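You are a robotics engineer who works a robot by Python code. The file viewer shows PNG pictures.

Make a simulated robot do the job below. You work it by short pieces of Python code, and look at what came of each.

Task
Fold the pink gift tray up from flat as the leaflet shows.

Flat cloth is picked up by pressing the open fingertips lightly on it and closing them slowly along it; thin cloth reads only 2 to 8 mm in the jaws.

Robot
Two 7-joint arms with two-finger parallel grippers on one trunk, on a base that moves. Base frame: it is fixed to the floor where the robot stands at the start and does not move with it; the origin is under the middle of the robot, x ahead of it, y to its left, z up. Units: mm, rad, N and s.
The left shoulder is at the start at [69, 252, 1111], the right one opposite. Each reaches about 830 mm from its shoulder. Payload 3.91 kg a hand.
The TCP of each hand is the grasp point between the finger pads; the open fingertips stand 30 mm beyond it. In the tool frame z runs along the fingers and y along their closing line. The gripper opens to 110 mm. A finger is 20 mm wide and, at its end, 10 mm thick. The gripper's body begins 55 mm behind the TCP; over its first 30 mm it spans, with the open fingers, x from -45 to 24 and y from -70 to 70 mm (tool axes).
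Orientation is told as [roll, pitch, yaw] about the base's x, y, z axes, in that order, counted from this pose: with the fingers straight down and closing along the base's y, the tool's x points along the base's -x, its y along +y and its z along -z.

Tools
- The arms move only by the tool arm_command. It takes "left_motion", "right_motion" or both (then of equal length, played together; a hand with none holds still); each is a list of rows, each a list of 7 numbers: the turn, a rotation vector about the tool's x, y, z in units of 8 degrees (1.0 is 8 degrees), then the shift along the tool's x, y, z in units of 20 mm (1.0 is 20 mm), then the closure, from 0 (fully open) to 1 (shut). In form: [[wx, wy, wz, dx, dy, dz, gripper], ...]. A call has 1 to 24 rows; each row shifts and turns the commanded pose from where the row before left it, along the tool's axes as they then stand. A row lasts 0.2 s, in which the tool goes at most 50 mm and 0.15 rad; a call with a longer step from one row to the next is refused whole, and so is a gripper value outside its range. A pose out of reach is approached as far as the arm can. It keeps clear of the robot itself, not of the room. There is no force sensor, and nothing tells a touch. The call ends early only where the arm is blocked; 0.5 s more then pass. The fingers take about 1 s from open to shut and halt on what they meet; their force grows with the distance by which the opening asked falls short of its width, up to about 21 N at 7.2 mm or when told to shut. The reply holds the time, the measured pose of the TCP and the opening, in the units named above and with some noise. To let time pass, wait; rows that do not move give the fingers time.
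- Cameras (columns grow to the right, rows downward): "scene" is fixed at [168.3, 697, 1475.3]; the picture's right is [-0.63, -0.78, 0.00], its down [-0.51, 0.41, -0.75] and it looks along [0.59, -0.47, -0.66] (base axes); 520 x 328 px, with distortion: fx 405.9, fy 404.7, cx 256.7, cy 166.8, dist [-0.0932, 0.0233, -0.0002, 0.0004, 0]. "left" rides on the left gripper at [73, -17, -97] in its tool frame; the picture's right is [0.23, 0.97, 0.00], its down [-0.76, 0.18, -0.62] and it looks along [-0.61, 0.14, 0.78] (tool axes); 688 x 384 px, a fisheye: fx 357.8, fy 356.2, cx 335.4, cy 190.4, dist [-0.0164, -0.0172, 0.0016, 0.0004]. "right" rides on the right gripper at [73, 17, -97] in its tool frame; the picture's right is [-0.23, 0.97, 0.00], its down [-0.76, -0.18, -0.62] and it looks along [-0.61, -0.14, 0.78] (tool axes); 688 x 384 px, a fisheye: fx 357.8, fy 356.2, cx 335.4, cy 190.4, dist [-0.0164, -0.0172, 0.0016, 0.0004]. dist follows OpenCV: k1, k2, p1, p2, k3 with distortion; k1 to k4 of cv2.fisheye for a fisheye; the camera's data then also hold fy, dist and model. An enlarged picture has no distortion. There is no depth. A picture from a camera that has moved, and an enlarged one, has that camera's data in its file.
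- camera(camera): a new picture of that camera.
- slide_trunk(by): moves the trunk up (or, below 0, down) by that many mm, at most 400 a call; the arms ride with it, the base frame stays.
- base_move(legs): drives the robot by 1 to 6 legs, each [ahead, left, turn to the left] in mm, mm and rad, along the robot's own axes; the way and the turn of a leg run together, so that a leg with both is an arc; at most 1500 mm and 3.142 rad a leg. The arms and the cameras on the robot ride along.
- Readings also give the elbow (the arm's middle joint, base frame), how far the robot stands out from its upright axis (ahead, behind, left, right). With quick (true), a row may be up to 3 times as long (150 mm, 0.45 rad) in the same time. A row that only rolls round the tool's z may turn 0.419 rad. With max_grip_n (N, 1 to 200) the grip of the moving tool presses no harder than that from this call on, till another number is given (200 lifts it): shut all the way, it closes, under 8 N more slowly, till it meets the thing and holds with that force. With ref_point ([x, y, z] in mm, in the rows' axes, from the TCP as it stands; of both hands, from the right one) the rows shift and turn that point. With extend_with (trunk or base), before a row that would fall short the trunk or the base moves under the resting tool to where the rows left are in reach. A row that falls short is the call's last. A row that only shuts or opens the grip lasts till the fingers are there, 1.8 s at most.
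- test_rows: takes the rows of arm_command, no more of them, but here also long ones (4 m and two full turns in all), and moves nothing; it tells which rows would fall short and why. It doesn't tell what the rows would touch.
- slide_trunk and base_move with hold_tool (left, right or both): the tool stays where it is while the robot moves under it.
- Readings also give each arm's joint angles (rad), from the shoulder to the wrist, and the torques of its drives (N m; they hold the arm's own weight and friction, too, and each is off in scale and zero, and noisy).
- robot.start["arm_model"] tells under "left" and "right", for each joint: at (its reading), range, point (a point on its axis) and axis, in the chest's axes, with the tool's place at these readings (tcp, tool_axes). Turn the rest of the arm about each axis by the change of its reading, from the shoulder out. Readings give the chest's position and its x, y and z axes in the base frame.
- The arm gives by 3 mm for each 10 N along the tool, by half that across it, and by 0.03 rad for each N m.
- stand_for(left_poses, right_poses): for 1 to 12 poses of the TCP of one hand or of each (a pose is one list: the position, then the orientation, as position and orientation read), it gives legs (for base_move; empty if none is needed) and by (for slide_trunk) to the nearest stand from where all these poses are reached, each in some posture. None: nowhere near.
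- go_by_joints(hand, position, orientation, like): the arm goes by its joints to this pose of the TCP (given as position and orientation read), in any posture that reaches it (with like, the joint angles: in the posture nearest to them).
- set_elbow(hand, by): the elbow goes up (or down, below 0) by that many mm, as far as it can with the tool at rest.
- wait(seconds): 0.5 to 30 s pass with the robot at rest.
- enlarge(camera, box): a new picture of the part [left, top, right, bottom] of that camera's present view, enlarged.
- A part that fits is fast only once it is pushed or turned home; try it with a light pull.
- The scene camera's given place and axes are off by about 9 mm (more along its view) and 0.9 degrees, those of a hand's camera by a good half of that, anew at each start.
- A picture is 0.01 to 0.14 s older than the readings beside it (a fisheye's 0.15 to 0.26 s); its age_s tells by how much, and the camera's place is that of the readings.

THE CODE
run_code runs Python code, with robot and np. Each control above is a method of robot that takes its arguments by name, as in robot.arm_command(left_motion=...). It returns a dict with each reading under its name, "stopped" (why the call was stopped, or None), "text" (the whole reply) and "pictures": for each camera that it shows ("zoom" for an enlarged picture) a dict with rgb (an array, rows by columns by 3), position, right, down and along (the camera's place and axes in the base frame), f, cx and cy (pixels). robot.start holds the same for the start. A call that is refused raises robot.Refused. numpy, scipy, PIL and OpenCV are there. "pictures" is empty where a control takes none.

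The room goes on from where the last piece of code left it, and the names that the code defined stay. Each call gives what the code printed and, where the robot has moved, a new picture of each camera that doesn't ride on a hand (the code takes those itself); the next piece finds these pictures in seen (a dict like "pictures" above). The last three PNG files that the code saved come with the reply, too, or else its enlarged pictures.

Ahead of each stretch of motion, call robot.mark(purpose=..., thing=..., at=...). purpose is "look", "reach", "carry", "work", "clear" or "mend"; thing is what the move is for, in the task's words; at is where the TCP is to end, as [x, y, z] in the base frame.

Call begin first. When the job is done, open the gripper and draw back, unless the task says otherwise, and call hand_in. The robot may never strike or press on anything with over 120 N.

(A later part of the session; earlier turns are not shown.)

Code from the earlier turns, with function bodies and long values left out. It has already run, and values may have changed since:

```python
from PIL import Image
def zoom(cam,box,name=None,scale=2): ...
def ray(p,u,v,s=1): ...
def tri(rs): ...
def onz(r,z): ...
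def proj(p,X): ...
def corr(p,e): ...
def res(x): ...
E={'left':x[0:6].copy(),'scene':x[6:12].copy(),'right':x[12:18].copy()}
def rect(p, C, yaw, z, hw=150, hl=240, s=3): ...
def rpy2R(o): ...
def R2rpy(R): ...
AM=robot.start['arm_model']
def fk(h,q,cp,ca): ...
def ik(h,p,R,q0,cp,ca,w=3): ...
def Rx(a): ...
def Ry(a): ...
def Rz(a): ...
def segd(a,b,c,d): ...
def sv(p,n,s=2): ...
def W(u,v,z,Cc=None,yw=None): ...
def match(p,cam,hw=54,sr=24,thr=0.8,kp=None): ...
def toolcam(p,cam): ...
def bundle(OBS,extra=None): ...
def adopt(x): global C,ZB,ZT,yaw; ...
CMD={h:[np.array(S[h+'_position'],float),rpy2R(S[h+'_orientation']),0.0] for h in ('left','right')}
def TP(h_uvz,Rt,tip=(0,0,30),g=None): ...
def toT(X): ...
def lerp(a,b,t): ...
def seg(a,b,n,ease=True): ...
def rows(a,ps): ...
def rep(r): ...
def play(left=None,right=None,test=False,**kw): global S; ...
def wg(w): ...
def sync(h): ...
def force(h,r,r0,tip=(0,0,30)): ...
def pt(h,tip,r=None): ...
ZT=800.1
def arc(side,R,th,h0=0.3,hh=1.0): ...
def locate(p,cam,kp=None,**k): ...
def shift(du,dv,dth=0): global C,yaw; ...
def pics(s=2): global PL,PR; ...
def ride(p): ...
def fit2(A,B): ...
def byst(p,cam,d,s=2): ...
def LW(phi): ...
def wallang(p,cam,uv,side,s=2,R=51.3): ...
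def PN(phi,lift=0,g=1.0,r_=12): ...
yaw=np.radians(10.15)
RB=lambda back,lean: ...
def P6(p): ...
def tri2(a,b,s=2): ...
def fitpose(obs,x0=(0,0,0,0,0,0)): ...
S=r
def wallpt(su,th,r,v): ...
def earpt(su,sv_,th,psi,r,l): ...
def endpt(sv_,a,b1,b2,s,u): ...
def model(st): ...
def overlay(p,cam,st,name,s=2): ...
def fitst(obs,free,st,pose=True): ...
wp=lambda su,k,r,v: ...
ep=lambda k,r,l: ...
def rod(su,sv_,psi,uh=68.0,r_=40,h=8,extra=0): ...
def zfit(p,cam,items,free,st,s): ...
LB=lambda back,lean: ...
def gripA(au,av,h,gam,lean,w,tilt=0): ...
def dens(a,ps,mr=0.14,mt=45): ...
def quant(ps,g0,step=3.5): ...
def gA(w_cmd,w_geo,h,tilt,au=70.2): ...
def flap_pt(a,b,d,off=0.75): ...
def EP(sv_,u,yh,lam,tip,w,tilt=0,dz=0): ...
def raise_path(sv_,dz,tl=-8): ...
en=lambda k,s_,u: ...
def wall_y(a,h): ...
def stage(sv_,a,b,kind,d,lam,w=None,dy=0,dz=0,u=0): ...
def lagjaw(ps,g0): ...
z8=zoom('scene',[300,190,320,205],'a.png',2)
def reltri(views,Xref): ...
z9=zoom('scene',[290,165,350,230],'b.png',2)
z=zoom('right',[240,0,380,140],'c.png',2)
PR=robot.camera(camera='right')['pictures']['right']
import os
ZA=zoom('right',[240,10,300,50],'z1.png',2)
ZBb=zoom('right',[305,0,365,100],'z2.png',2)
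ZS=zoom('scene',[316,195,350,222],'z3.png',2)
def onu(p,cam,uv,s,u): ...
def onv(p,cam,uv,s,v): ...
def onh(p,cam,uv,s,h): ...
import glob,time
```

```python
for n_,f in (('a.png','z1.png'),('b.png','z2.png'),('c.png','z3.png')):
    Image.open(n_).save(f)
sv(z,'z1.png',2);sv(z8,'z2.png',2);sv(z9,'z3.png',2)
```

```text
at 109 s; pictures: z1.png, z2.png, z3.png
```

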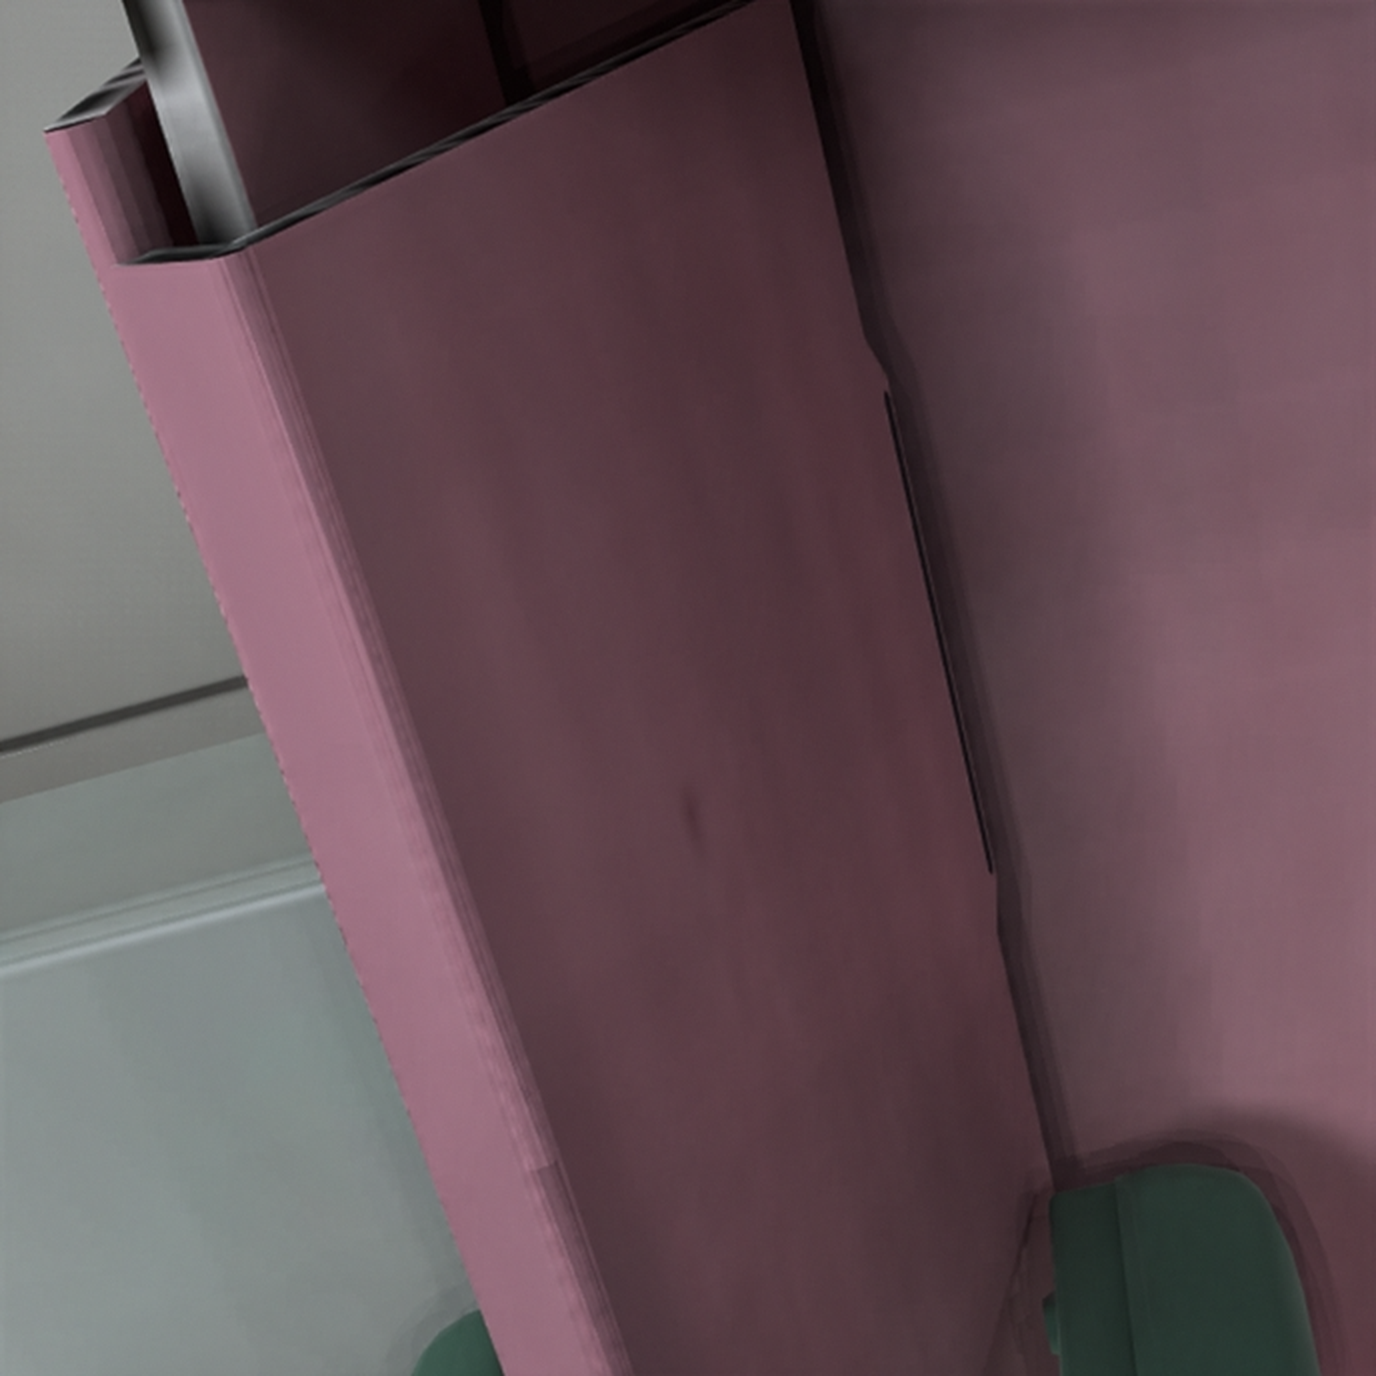

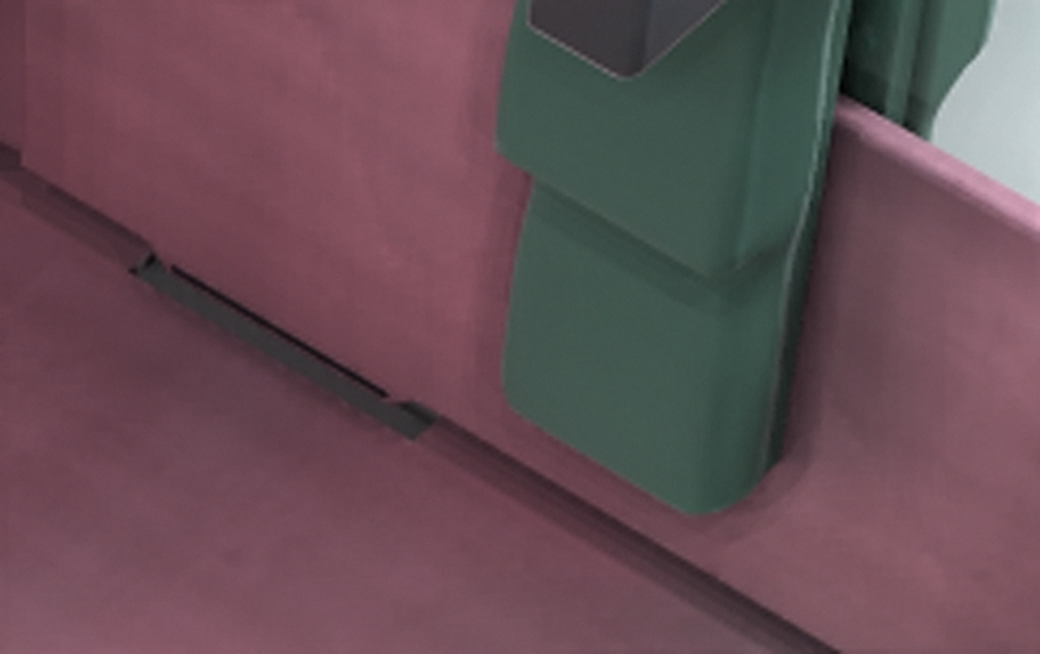

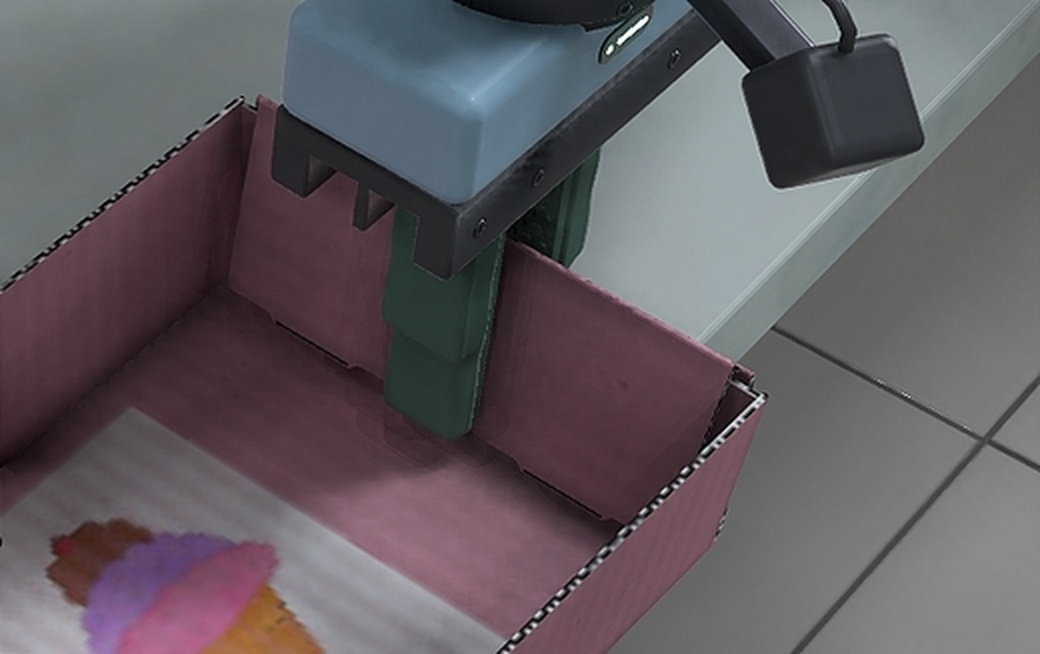

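```python
def T2(vs):
    X,e=tri([ray(corr(p,E[c]),uv[0],uv[1],s) for p,c,uv,s in vs]);return toT(X).round(2),np.round(e,2)
print('tab near end',T2([(ZBb,'right',(631,478),2),(ZS,'scene',(403,519),2)]))
print('tab mid end',T2([(ZBb,'right',(778,1150),2),(ZS,'scene',(216,405),2)]))
print('flap edge notch near',T2([(ZBb,'right',(602,402),2),(ZS,'scene',(427,522),2)]))
print('flap edge notch mid',T2([(ZBb,'right',(788,1235),2),(ZS,'scene',(194,378),2)]))
print('crease1',T2([(ZA,'right',(300,548),2),(ZS,'scene',(735,160),2)]))
print('crease2',T2([(ZA,'right',(480,536),2),(ZS,'scene',(722,158),2)]))
print('wall corner',T2([(ZA,'right',(170,315),2),(ZS,'scene',(771,178),2)]))
ZS2=zoom('scene',[334,197,346,207],'z1.png',2)
ZS3=zoom('scene',[298,168,310,178],'z2.png',2)
ZS4=zoom('scene',[298,185,322,203],'z3.png',2)
```

```text
tab near end (array([-45.43, -80.67,   5.86]), array([1.3, 1.3]))
tab mid end (array([-24.68, -80.33,   6.77]), array([1.3, 1.3]))
flap edge notch near (array([-47.79, -80.98,   6.87]), array([1.3, 1.3]))
flap edge notch mid (array([-22.13, -80.47,   8.3 ]), array([1., 1.]))
crease1 (array([-63.21, -97.09,  52.69]), array([1.2, 1.2]))
crease2 (array([-63.38, -93.69,  55.72]), array([1.3, 1.3]))
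wall corner (array([-66.41, -98.11,  51.73]), array([1.2, 1.2]))
at 109 s; pictures: z1.png, z2.png, z3.png
```

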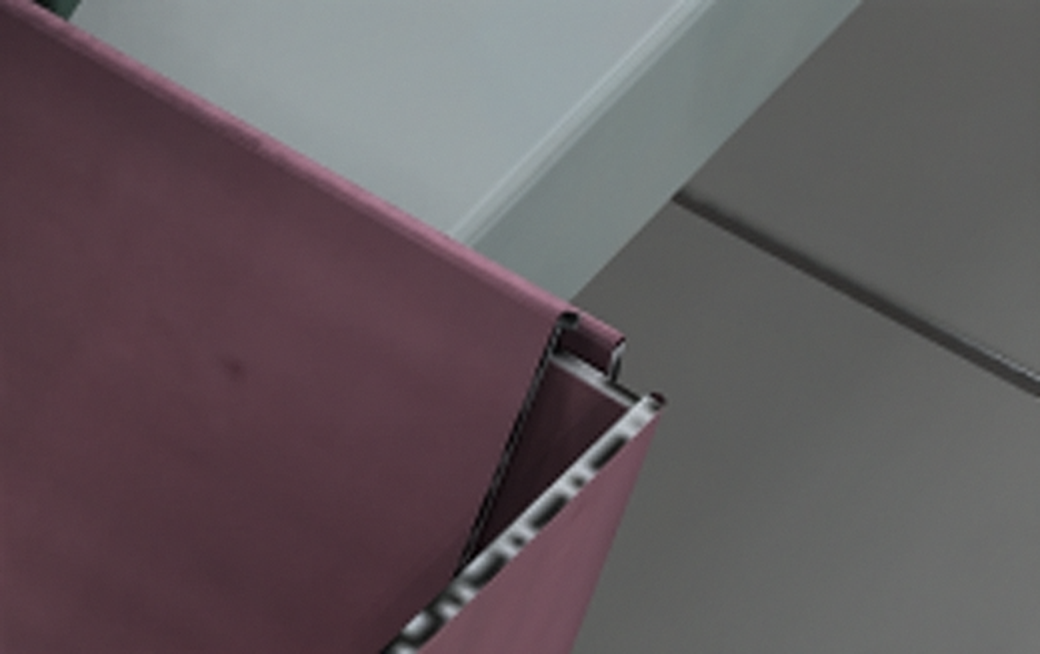

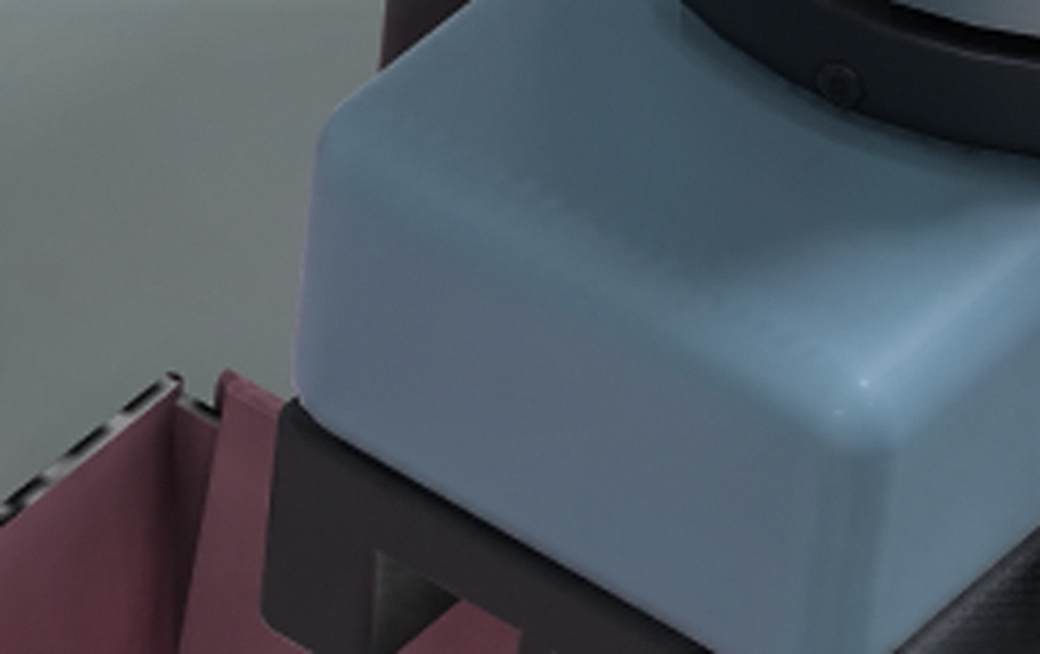

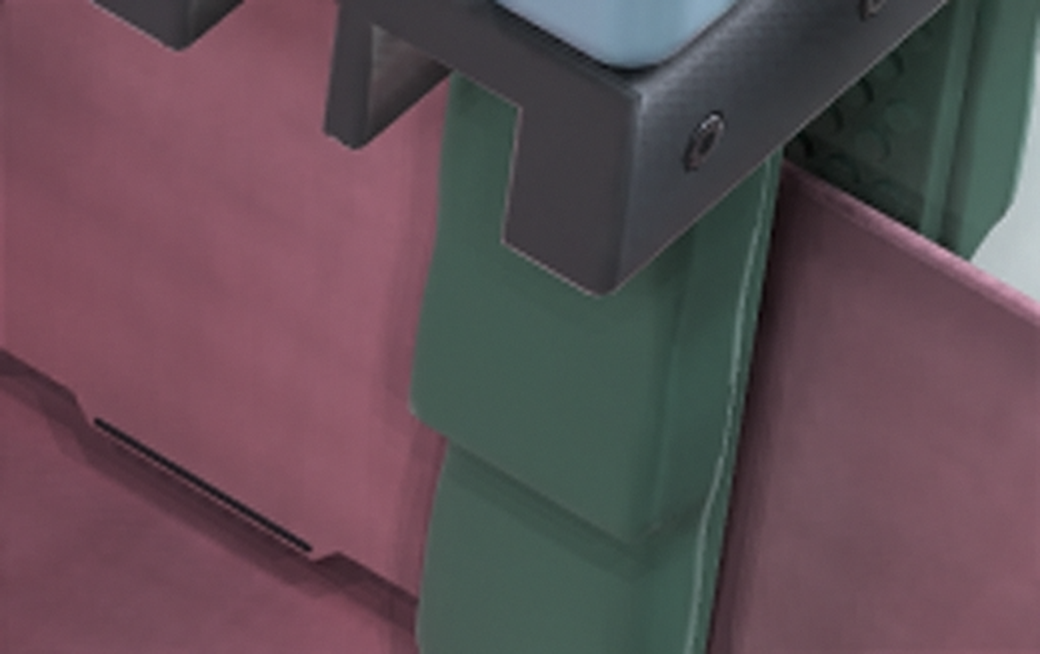

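```python
Pm=np.array(S['right_position']);Rm=rpy2R(S['right_orientation'])
for q in ((190,585),(420,568),(690,541),(850,505),(1145,453)):
    o,d=ray(corr(PR,E['right']),*q,2);o=Rm.T@(o-Pm);d=Rm.T@d
    print(q,(o+d*(-55-o[2])/d[2]).round(1))
def palm(sv_,yin,hr,u0=48,tl=-48,lam=-10,w=20):
    "inner fingertip at y=yin, u=u0; palm edge over the spine at height hr"
    q=EP(sv_,u0,(yin,14),lam,(0,w/2,30),w,tl)
    a=toT(q[0]+q[1]@np.array([24,0,-55.]));d=Rz(-np.degrees(yaw))@q[1][:,1]
    X=a+d*(sv_*91.5-a[1])/d[1]
    q[0]=q[0]+[0,0,hr-X[2]]
    return q
q=palm(-1,91,53.5)
for nm,t in (('tip in',(0,10,30)),('tip low',(10,10,30)),('tip low back',(10,20,30)),('tip out',(0,-10,30)),('rail c',(24,0,-55)),('rail in',(24,70,-55)),('cam',(73,17,-97))):
    print(nm,toT(q[0]+q[1]@np.array(t,float)).round(1))
A=palm(-1,86,64)
ps=seg(CMD['right'],A,10)+[palm(-1,93,60),palm(-1,93,42)]
play(right=ps,test=True)
print([k for k in S.keys()])
```

```text
(190, 585) [ 21.  -57.6 -55. ]
(420, 568) [ 21.8 -19.6 -55. ]
(690, 541) [ 21.1   8.8 -55. ]
(850, 505) [ 22.5  24.  -55. ]
(1145, 453) [ 20.6  55.6 -55. ]
tip in [ 48.  -91.   13.5]
tip low [ 41.3 -91.    6.1]
tip low back [ 42.6 -81.2   4.9]
tip out [  45.4 -110.7   15.8]
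rail c [-31.6 -86.1  52.9]
rail in [-22.5 -17.2  44.7]
cam [-92.9 -62.1  42.1]
every row is in reach
['stopped', 'text', 'time_s', 'left_position', 'left_orientation', 'left_grip_width', 'left_joint angles', 'left_joint torques', 'left_elbow', 'right_position', 'right_orientation', 'right_grip_width', 'right_joint angles', 'right_joint torques', 'right_elbow', "right joints allow a turn about the tool's z of", 'trunk travel left (down, up)', 'robot x, y, heading', 'stands out', 'chest position', 'chest axes', 'pictures']
at 109 s; pictures: scene
```

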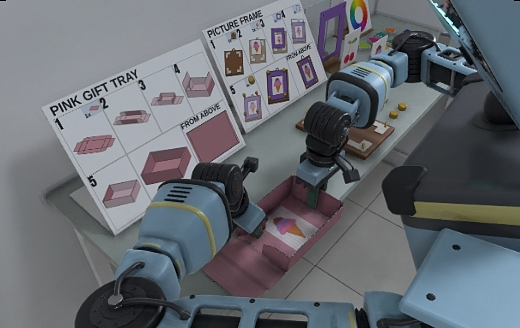

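```python
def palm(sv_,yin,hr,u0=48,tl=-50,lam=-10,w=20):
    "inner fingertip at y=yin, u=u0; palm edge over the spine at height hr"
    q=EP(sv_,u0,(yin,14),lam,(0,w/2,30),w,tl)
    a=toT(q[0]+q[1]@np.array([21.5,0,-55.]));d=Rz(-np.degrees(yaw))@q[1][:,1]
    X=a+d*(sv_*91.5-a[1])/d[1]
    q[0]=q[0]+[0,0,hr-X[2]]
    return q
def palmrep(h,sv_):
    w=S[h+'_grip_width'];a=pt(h,(21.5,0,-55));d=pt(h,(21.5,1,-55))-a
    print('rail over spine',(a+d*(sv_*91.5-a[1])/d[1]).round(1),'slope',np.degrees(np.arctan2(d[2],d[1])).round(1),'tip in',pt(h,(0,-sv_*w/2,30)).round(1),'low',pt(h,(10,-sv_*w/2,30)).round(1),'outer pad at top',pt(h,(10,sv_*w/2,-42)).round(1))
A=palm(-1,87,65)
tA=toT(A[0]+A[1]@np.array([0,10,30.]));print(tA)
ps=[]
for t in np.arange(1,11)/10:
    s_=0.5*t+0.5*(0.5-0.5*np.cos(np.pi*t))
    ps.append(EP(-1,48*s_,(82.6+(87-82.6)*s_,13+(tA[2]-13)*s_),-10*s_,(0,10,30),20,-50*s_))
robot.mark(purpose='work',thing='right end flap of the pink gift tray',at=[float(v) for v in A[0]])
play(right=ps+[ps[-1]]*2);palmrep('right',-1)
pics();zoom('scene',[290,160,360,225],'z.png',2)
```

```text
[ 48.   -87.    25.48]
left tip [54.88 61.28  6.32] meas-cmd [ 0.   -0.16 11.12] rot [-0.58  0.41  0.22] w 31.8 tq [7.58, 0.4, 0.0, -0.21, -1.12, -0.59, -0.22]
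right tip [ 45.19 -95.89  25.47] meas-cmd [-1.56  0.81 -1.19] rot [ 0.39 -0.25  0.06] w 20.4 tq [15.4, 0.17, 6.42, 2.94, -0.45, 0.59, -0.02]
rail over spine [-34.3 -91.5  63.6] slope -6.0 tip in [ 46.5 -85.8  24.4] low [ 40.2 -85.8  16.7] outer pad at top [-17.1 -93.8  64.3]
at 111 s; pictures: scene, l.png, r.png, z.png
```

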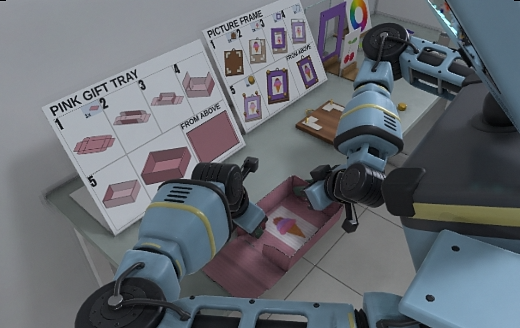

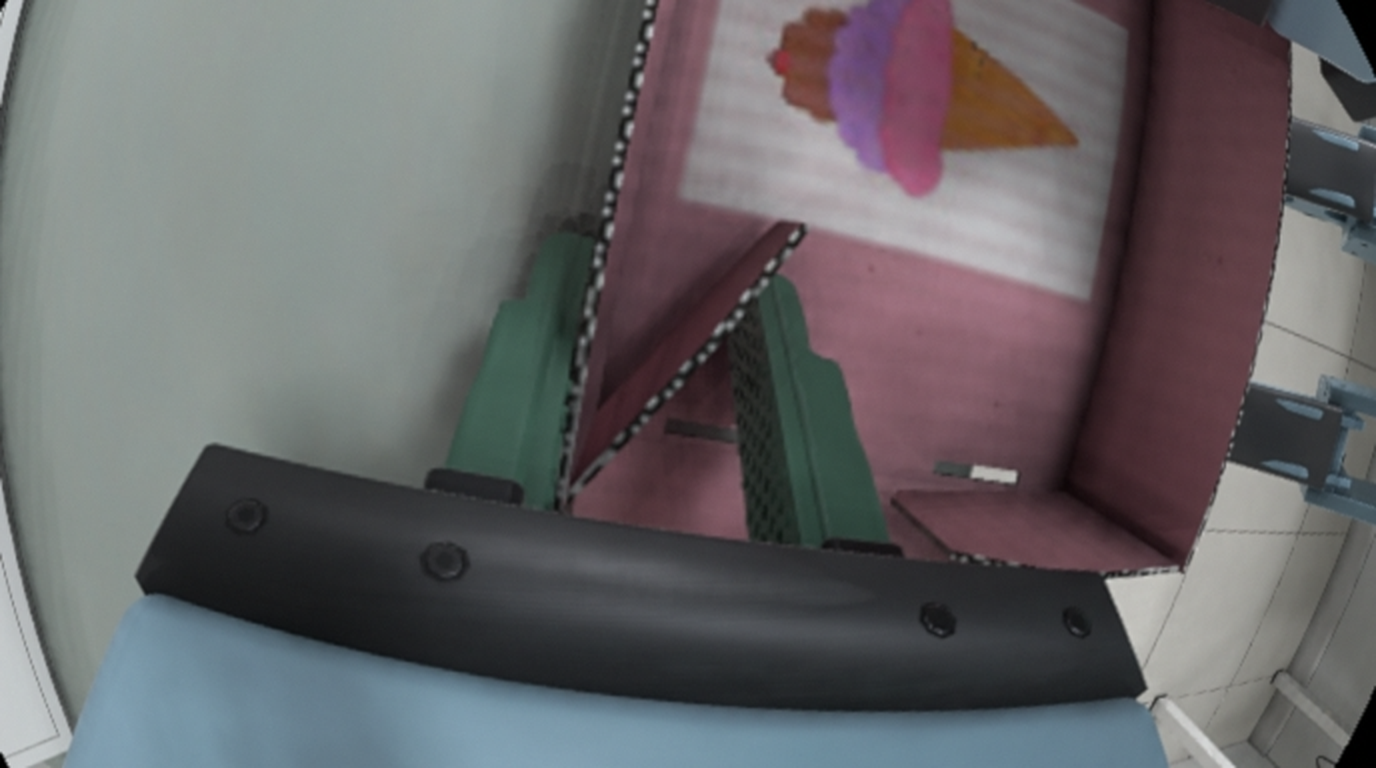

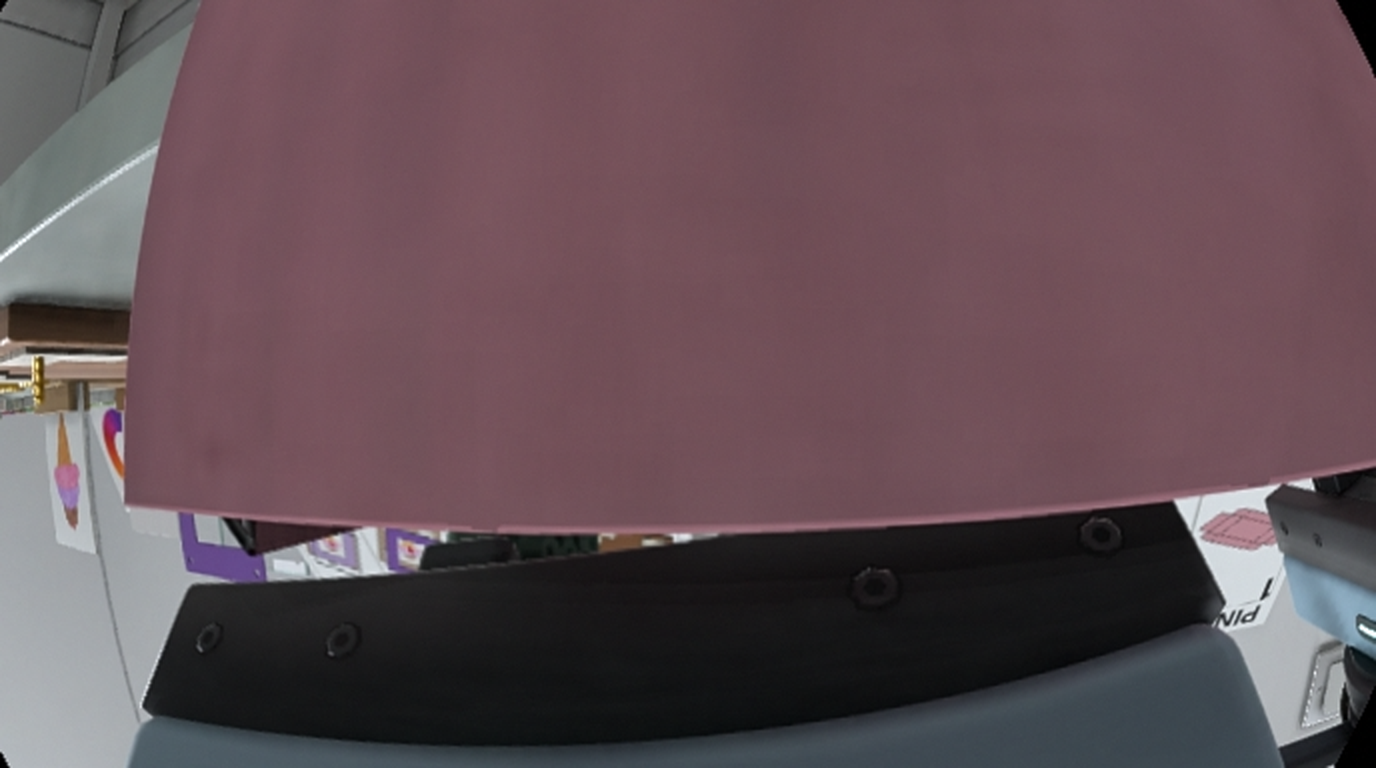

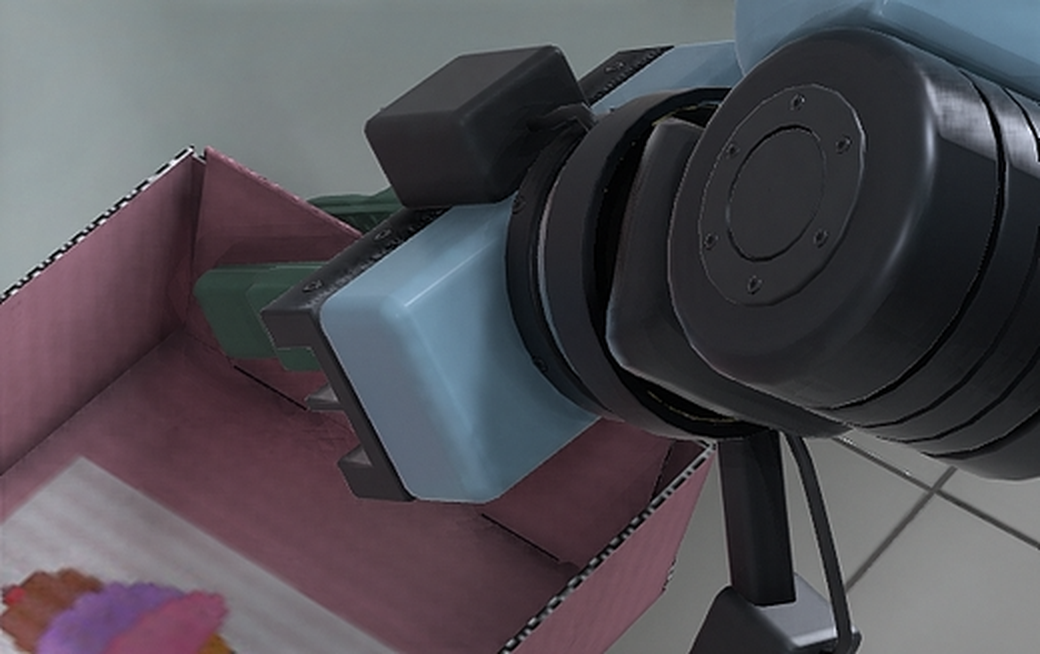

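```python
ZA=zoom('right',[95,235,175,305],'z1.png',2)
ZS=zoom('scene',[316,198,346,220],'z2.png',2)
```

```text
at 111 s; pictures: z1.png, z2.png
```

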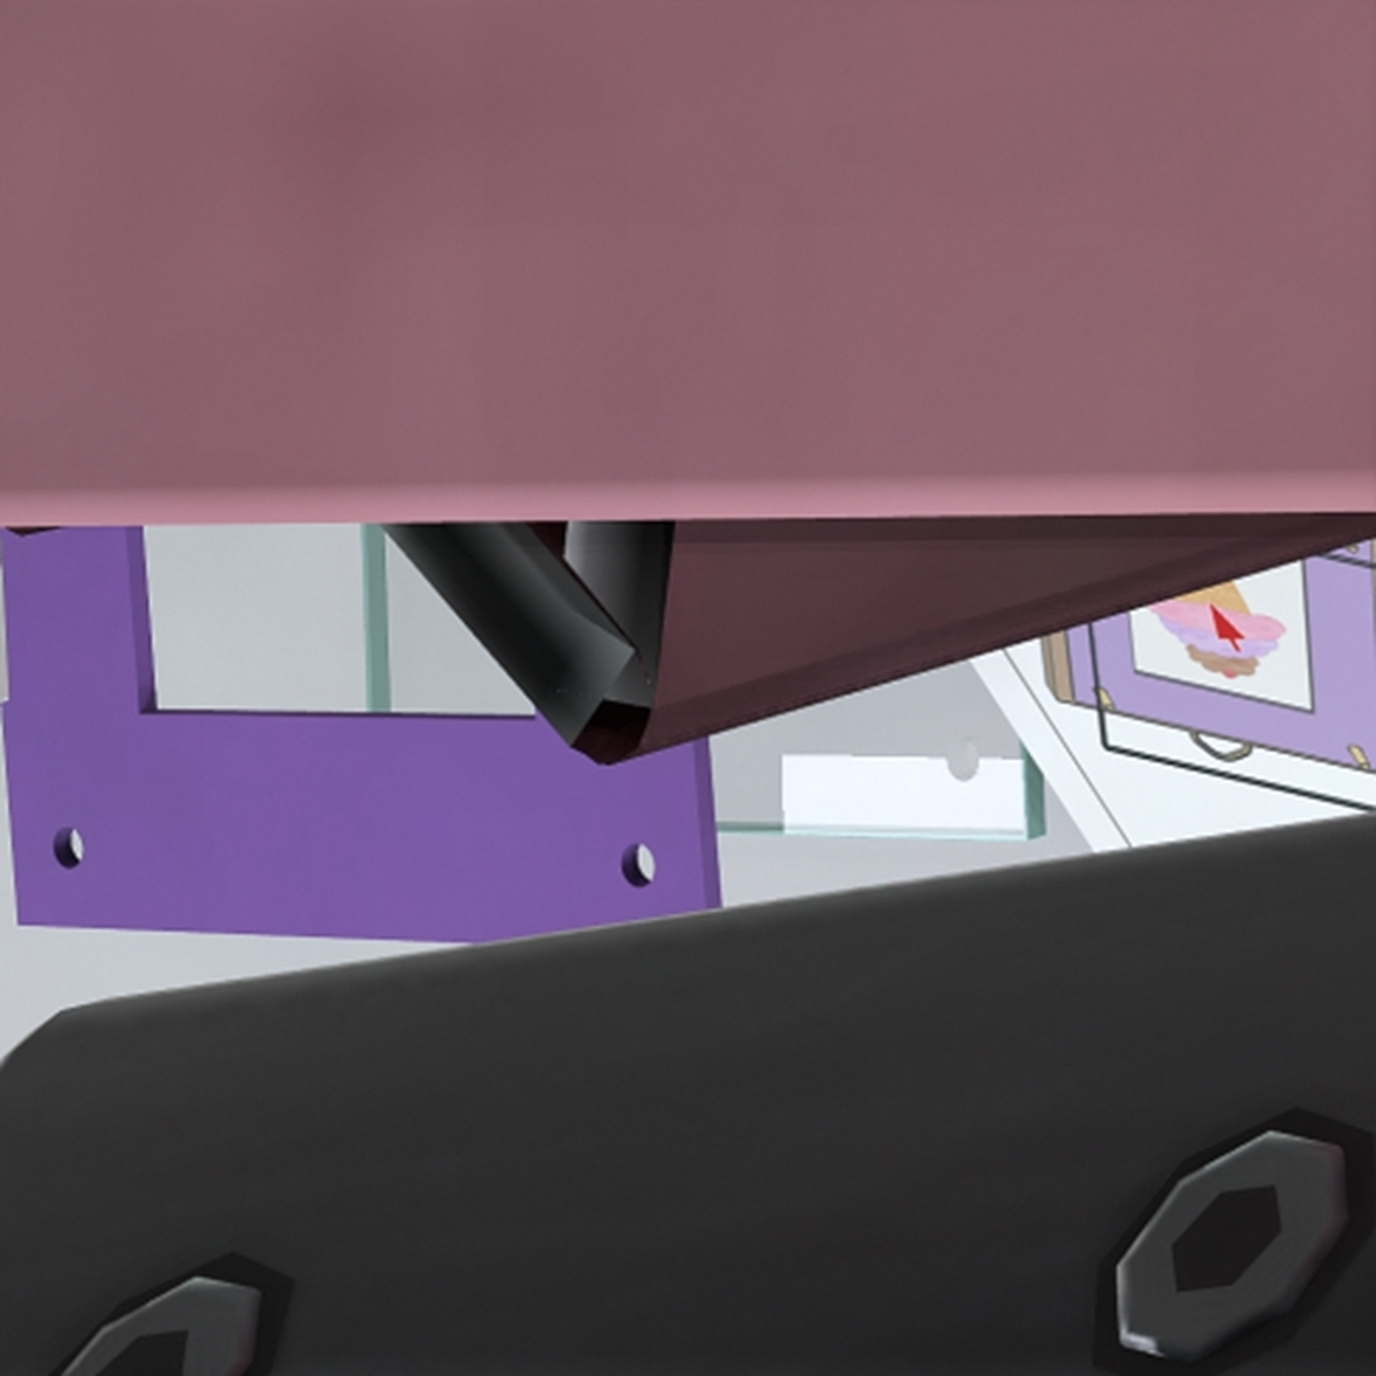

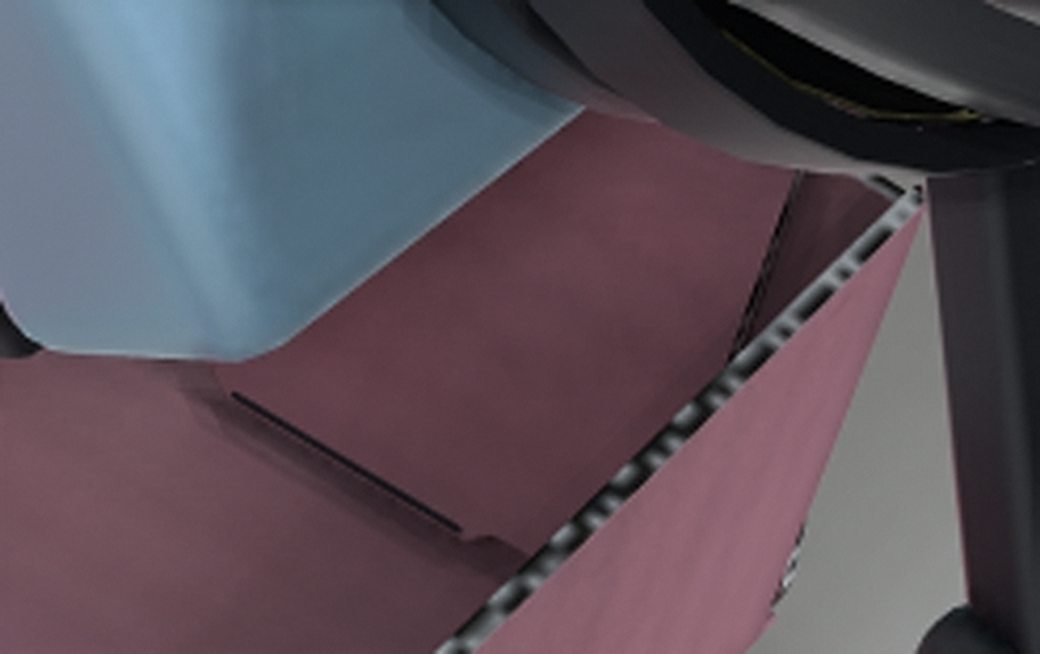

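```python
print('cam',toT(corr(ZA,E['right'])['position']))
for u in (-63.4,):
    a=[onu(ZA,'right',q,2,u).round(2) for q in ((385,527),(572,745),(607,765),(650,708),(675,522),(567,522))];print(a)
    print('spine',np.degrees(np.arctan2(a[1][2]-a[0][2],a[1][1]-a[0][1])),'flap',np.degrees(np.arctan2(a[4][1]-a[3][1],a[3][2]-a[4][2])))
print(onv(ZA,'right',(1376,528),2,a[2][1]+0.6))
print([onu(ZA,'right',q,2,-74.5).round(2) for q in ((0,525),(700,520),(1376,512))])
```

```text
cam [-94.67 -55.57  47.48]
[array([-63.4 , -96.5 ,  54.22]), array([-63.4 , -94.09,  56.57]), array([-63.4 , -93.63,  56.78]), array([-63.4 , -93.  ,  56.17]), array([-63.4 , -92.5 ,  54.21]), array([-63.4 , -93.96,  54.19])]
spine 44.27782253845525 flap 14.311041262606404
[-52.94 -93.03  56.67]
[array([-74.5 , -85.62,  51.77]), array([-74.5 , -79.17,  51.81]), array([-74.5 , -73.67,  51.82])]
at 111 s; pictures: none, as the robot has not moved
```

```python
ps=[palm(-1,89.5,62,49),palm(-1,92,59.5,49),palm(-1,92.7,57,49),palm(-1,92.7,53,49),palm(-1,92.7,49,49),palm(-1,92.7,45,49)]
robot.mark(purpose='work',thing='right end flap of the pink gift tray',at=[float(v) for v in ps[-1][0]])
play(right=ps+[ps[-1]]*2);palmrep('right',-1)
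pics()
ZA=zoom('right',[95,235,215,345],'z1.png',1)
ZS=zoom('scene',[316,198,346,220],'z2.png',2)
ZS2=zoom('scene',[296,176,326,206],'z3.png',2)
```

```text
left tip [54.64 61.33  6.31] meas-cmd [-0.19 -0.13 11.12] rot [-0.53  0.41 -0.01] w 32.0 tq [7.77, 0.78, -0.39, -0.21, -0.83, -1.0, -0.14]
right tip [  46.44 -100.07   13.12] meas-cmd [-0.66  2.38  6.57] rot [ 0.33  1.7  -0.04] w 19.9 tq [8.77, 0.11, 1.7, 3.32, 1.15, -1.08, 0.12]
rail over spine [-31.2 -91.5  53.5] slope -6.4 tip in [ 47.7 -90.3  12. ] low [ 41.1 -90.2   4.6] outer pad at top [-14.4 -97.6  54. ]
at 113 s; pictures: scene, z1.png, z2.png, z3.png
```

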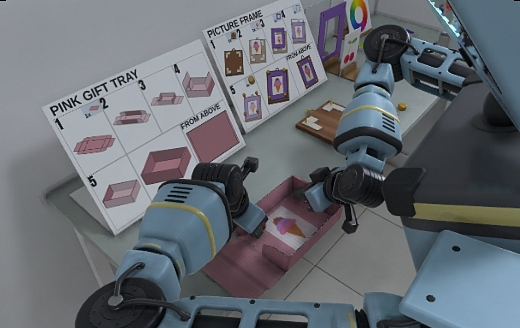

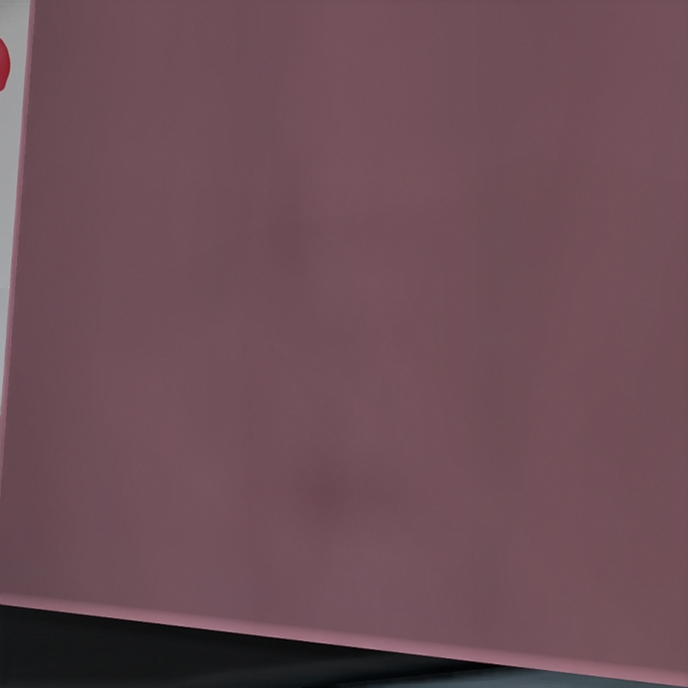

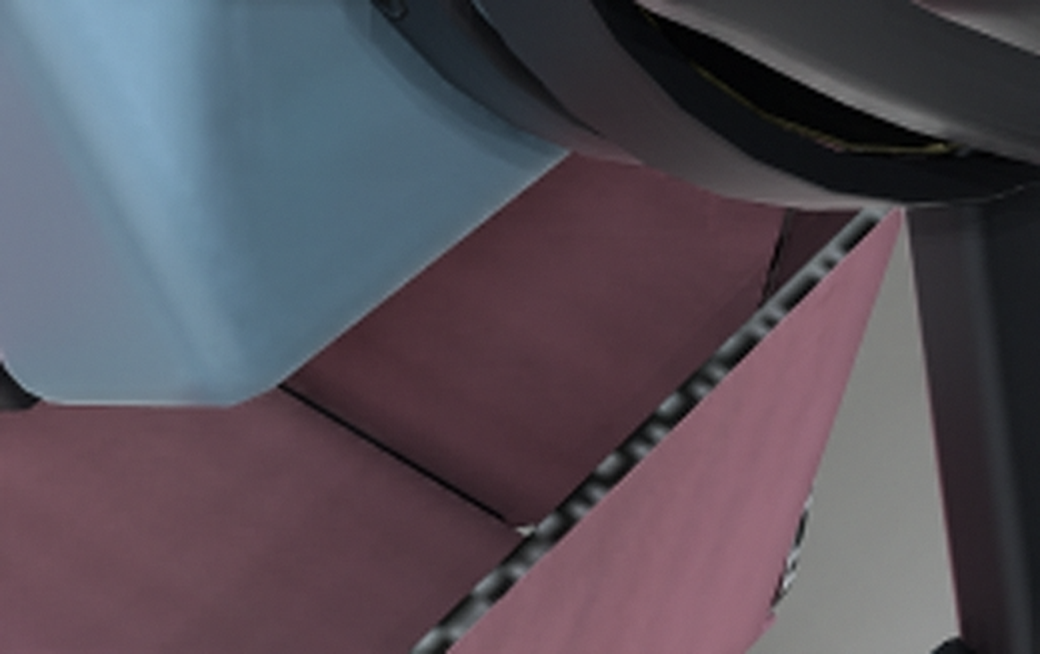

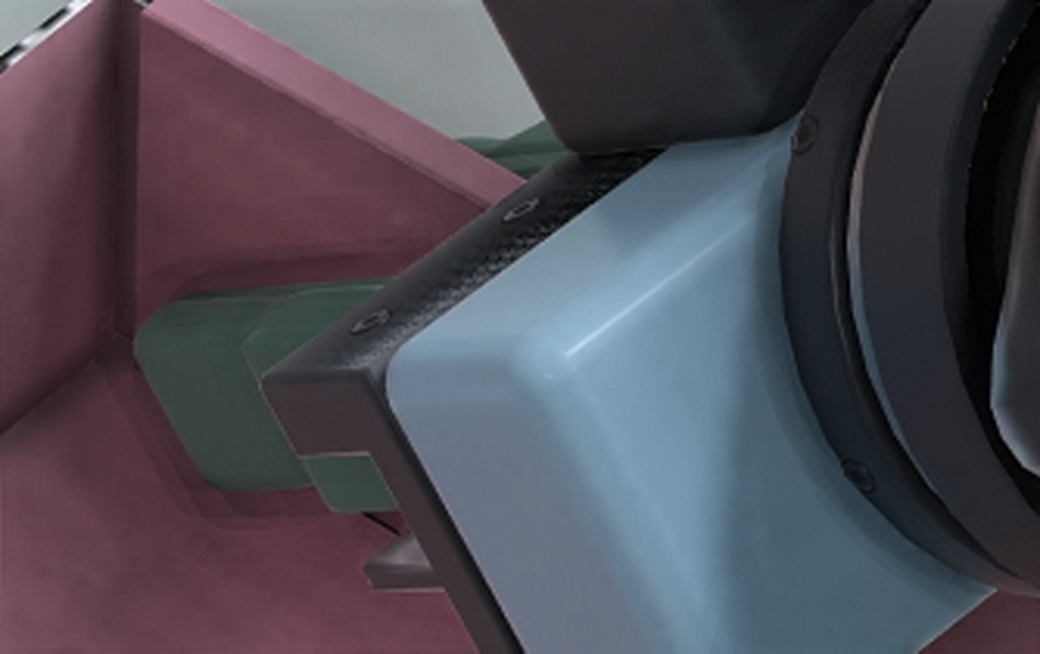

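```python
ZS=zoom('scene',[324,210,336,219],'z2.png',2)
ZS2=zoom('scene',[292,166,316,186],'z3.png',2)
im=ZS['rgb'].astype(float);im=np.clip((im-im.min())/(np.percentile(im,99.5)-im.min())*255,0,255).astype(np.uint8);Image.fromarray(im).resize((1560,981),Image.LANCZOS).save('z1.png')
print(ZS['f'])
for q in ((-49.5,-89,1.5),(-21.3,-89,1.5),(-49.5,-93,1.5)): print(q,(proj(corr(ZS,E['scene']),W(q[0],q[1],ZT+q[2]))[0]+.5)*2-.5)
```

```text
6047.3
(-49.5, -89, 1.5) [551.76 383.69]
(-21.3, -89, 1.5) [242.29 196.75]
(-49.5, -93, 1.5) [582.12 354.32]
at 113 s; pictures: z2.png, z3.png, z1.png
```

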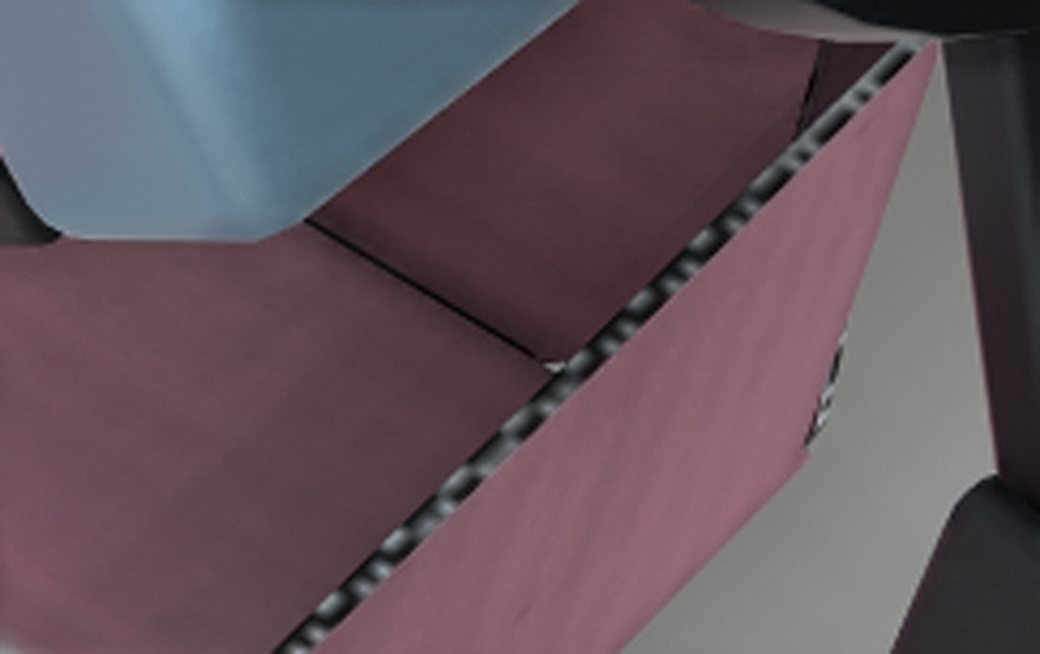

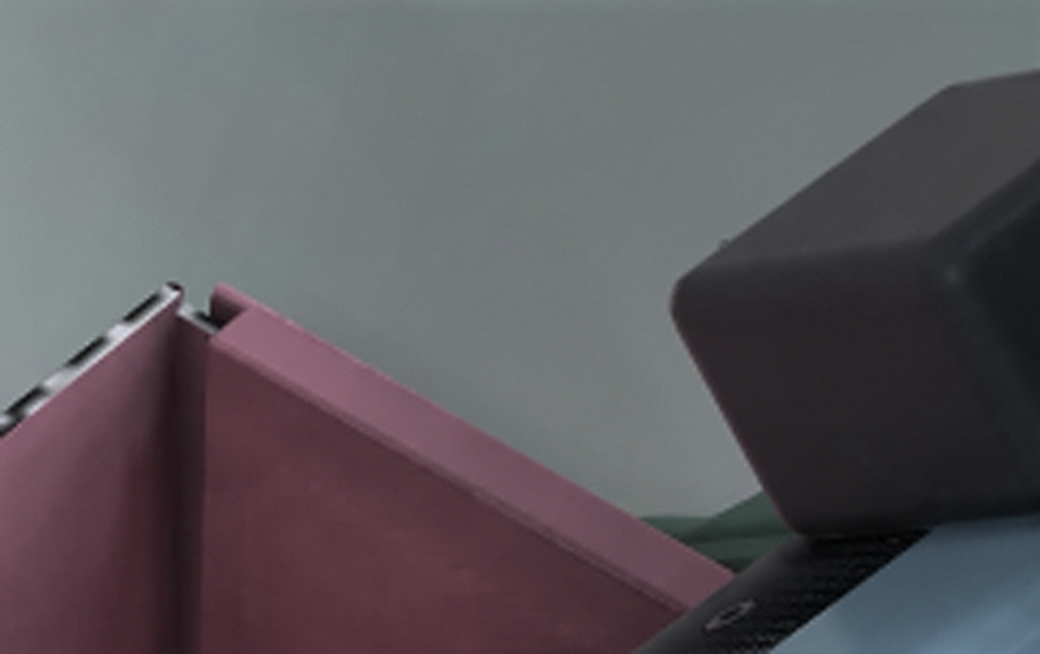

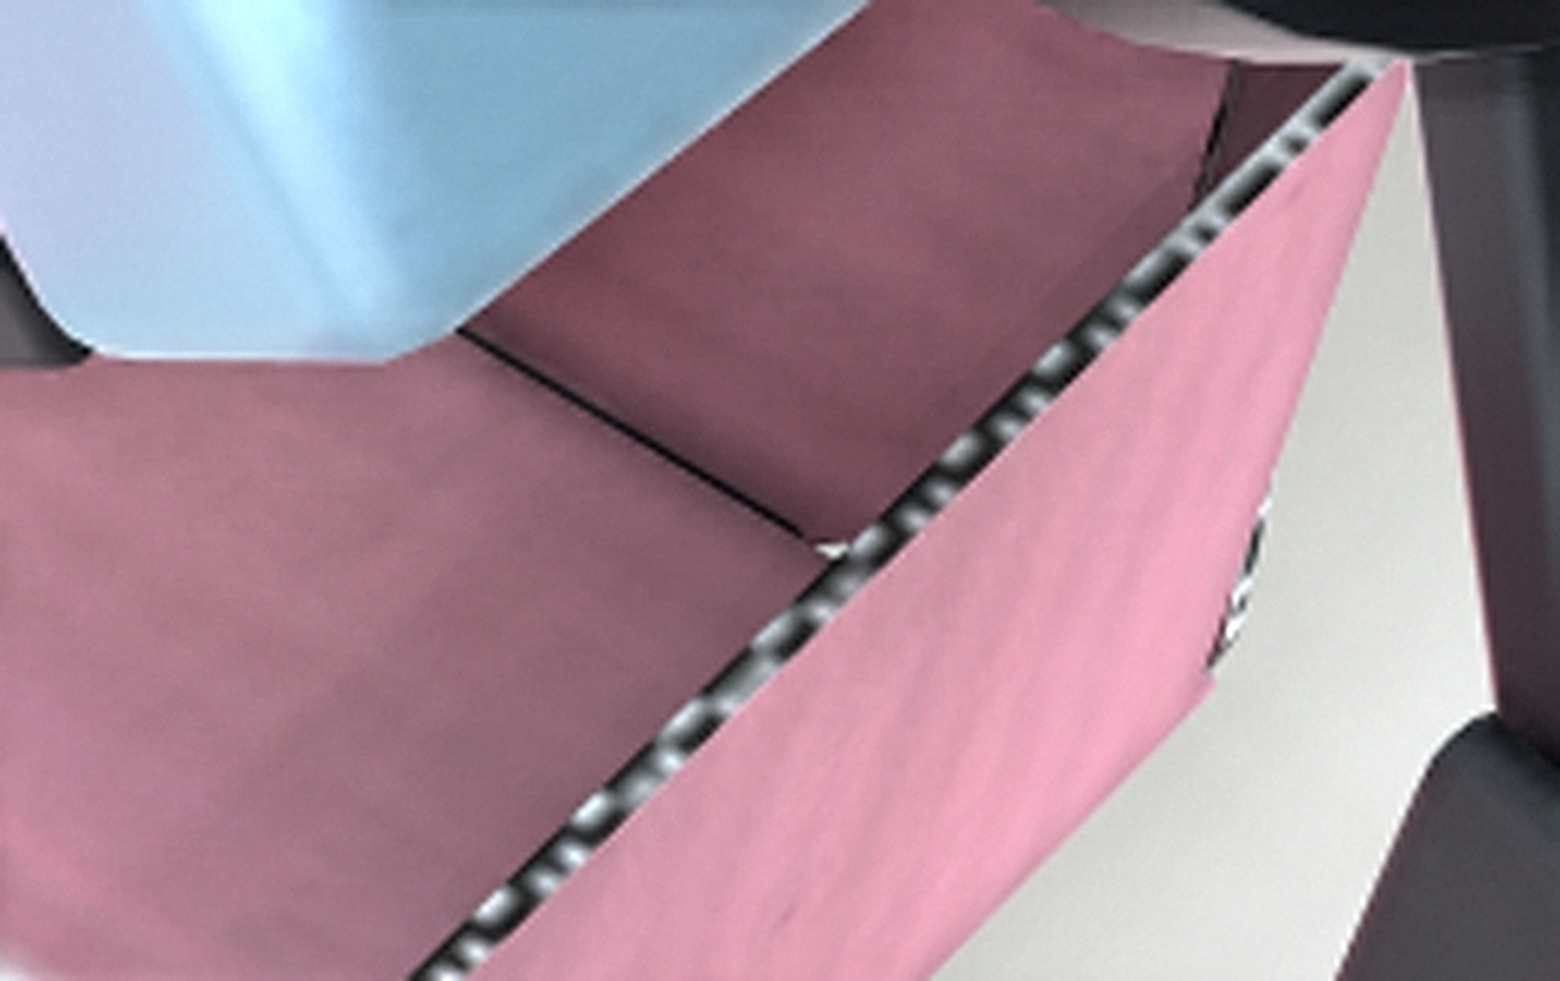

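```python
ps=[palm(-1,94,42,49),palm(-1,94.3,39,49),palm(-1,94.3,39,49),palm(-1,94.3,39,49)]
robot.mark(purpose='work',thing='right end flap of the pink gift tray',at=[float(v) for v in ps[-1][0]])
play(right=ps);palmrep('right',-1)
ZS=zoom('scene',[324,210,336,219],'z1.png',2)
q=list(CMD['right']);q[2]=wg(32)
play(right=[q]);palmrep('right',-1)
ZS=zoom('scene',[324,210,336,219],'z2.png',2)
ZS2=zoom('scene',[296,176,326,206],'z3.png',2)
```

```text
left tip [54.65 61.36  6.4 ] meas-cmd [-0.19 -0.13 11.22] rot [-0.47  0.41  0.05] w 32.0 tq [7.56, 1.29, -0.55, 0.17, -0.65, -1.08, -0.27]
right tip [ 45.95 -99.55  10.91] meas-cmd [-0.79  4.41 10.59] rot [0.49 2.73 0.07] w 19.9 tq [4.35, -0.33, -2.15, 2.52, 1.78, -1.94, 0.18]
rail over spine [-30.9 -91.5  52.7] slope -6.3 tip in [ 47.2 -89.7   9.8] low [ 40.4 -89.7   2.5] outer pad at top [-14.2 -97.3  52.9]
left tip [54.64 61.26  6.4 ] meas-cmd [-0.21 -0.23 11.22] rot [-0.47  0.41  0.05] w 32.0 tq [7.74, 0.66, -0.27, 0.27, -0.74, -1.09, -0.13]
right tip [ 46.02 -99.51  11.18] meas-cmd [-0.78  4.5  10.79] rot [ 0.41  2.56 -0.01] w 32.1 tq [4.27, 0.0, -2.3, 2.3, 1.71, -1.85, 0.13]
rail over spine [-31.  -91.5  52.8] slope -6.4 tip in [ 48.1 -83.7   9.4] low [ 41.3 -83.6   2. ] outer pad at top [ -15.  -103.1   53.6]
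at 115 s; pictures: scene, z1.png, z2.png, z3.png
```

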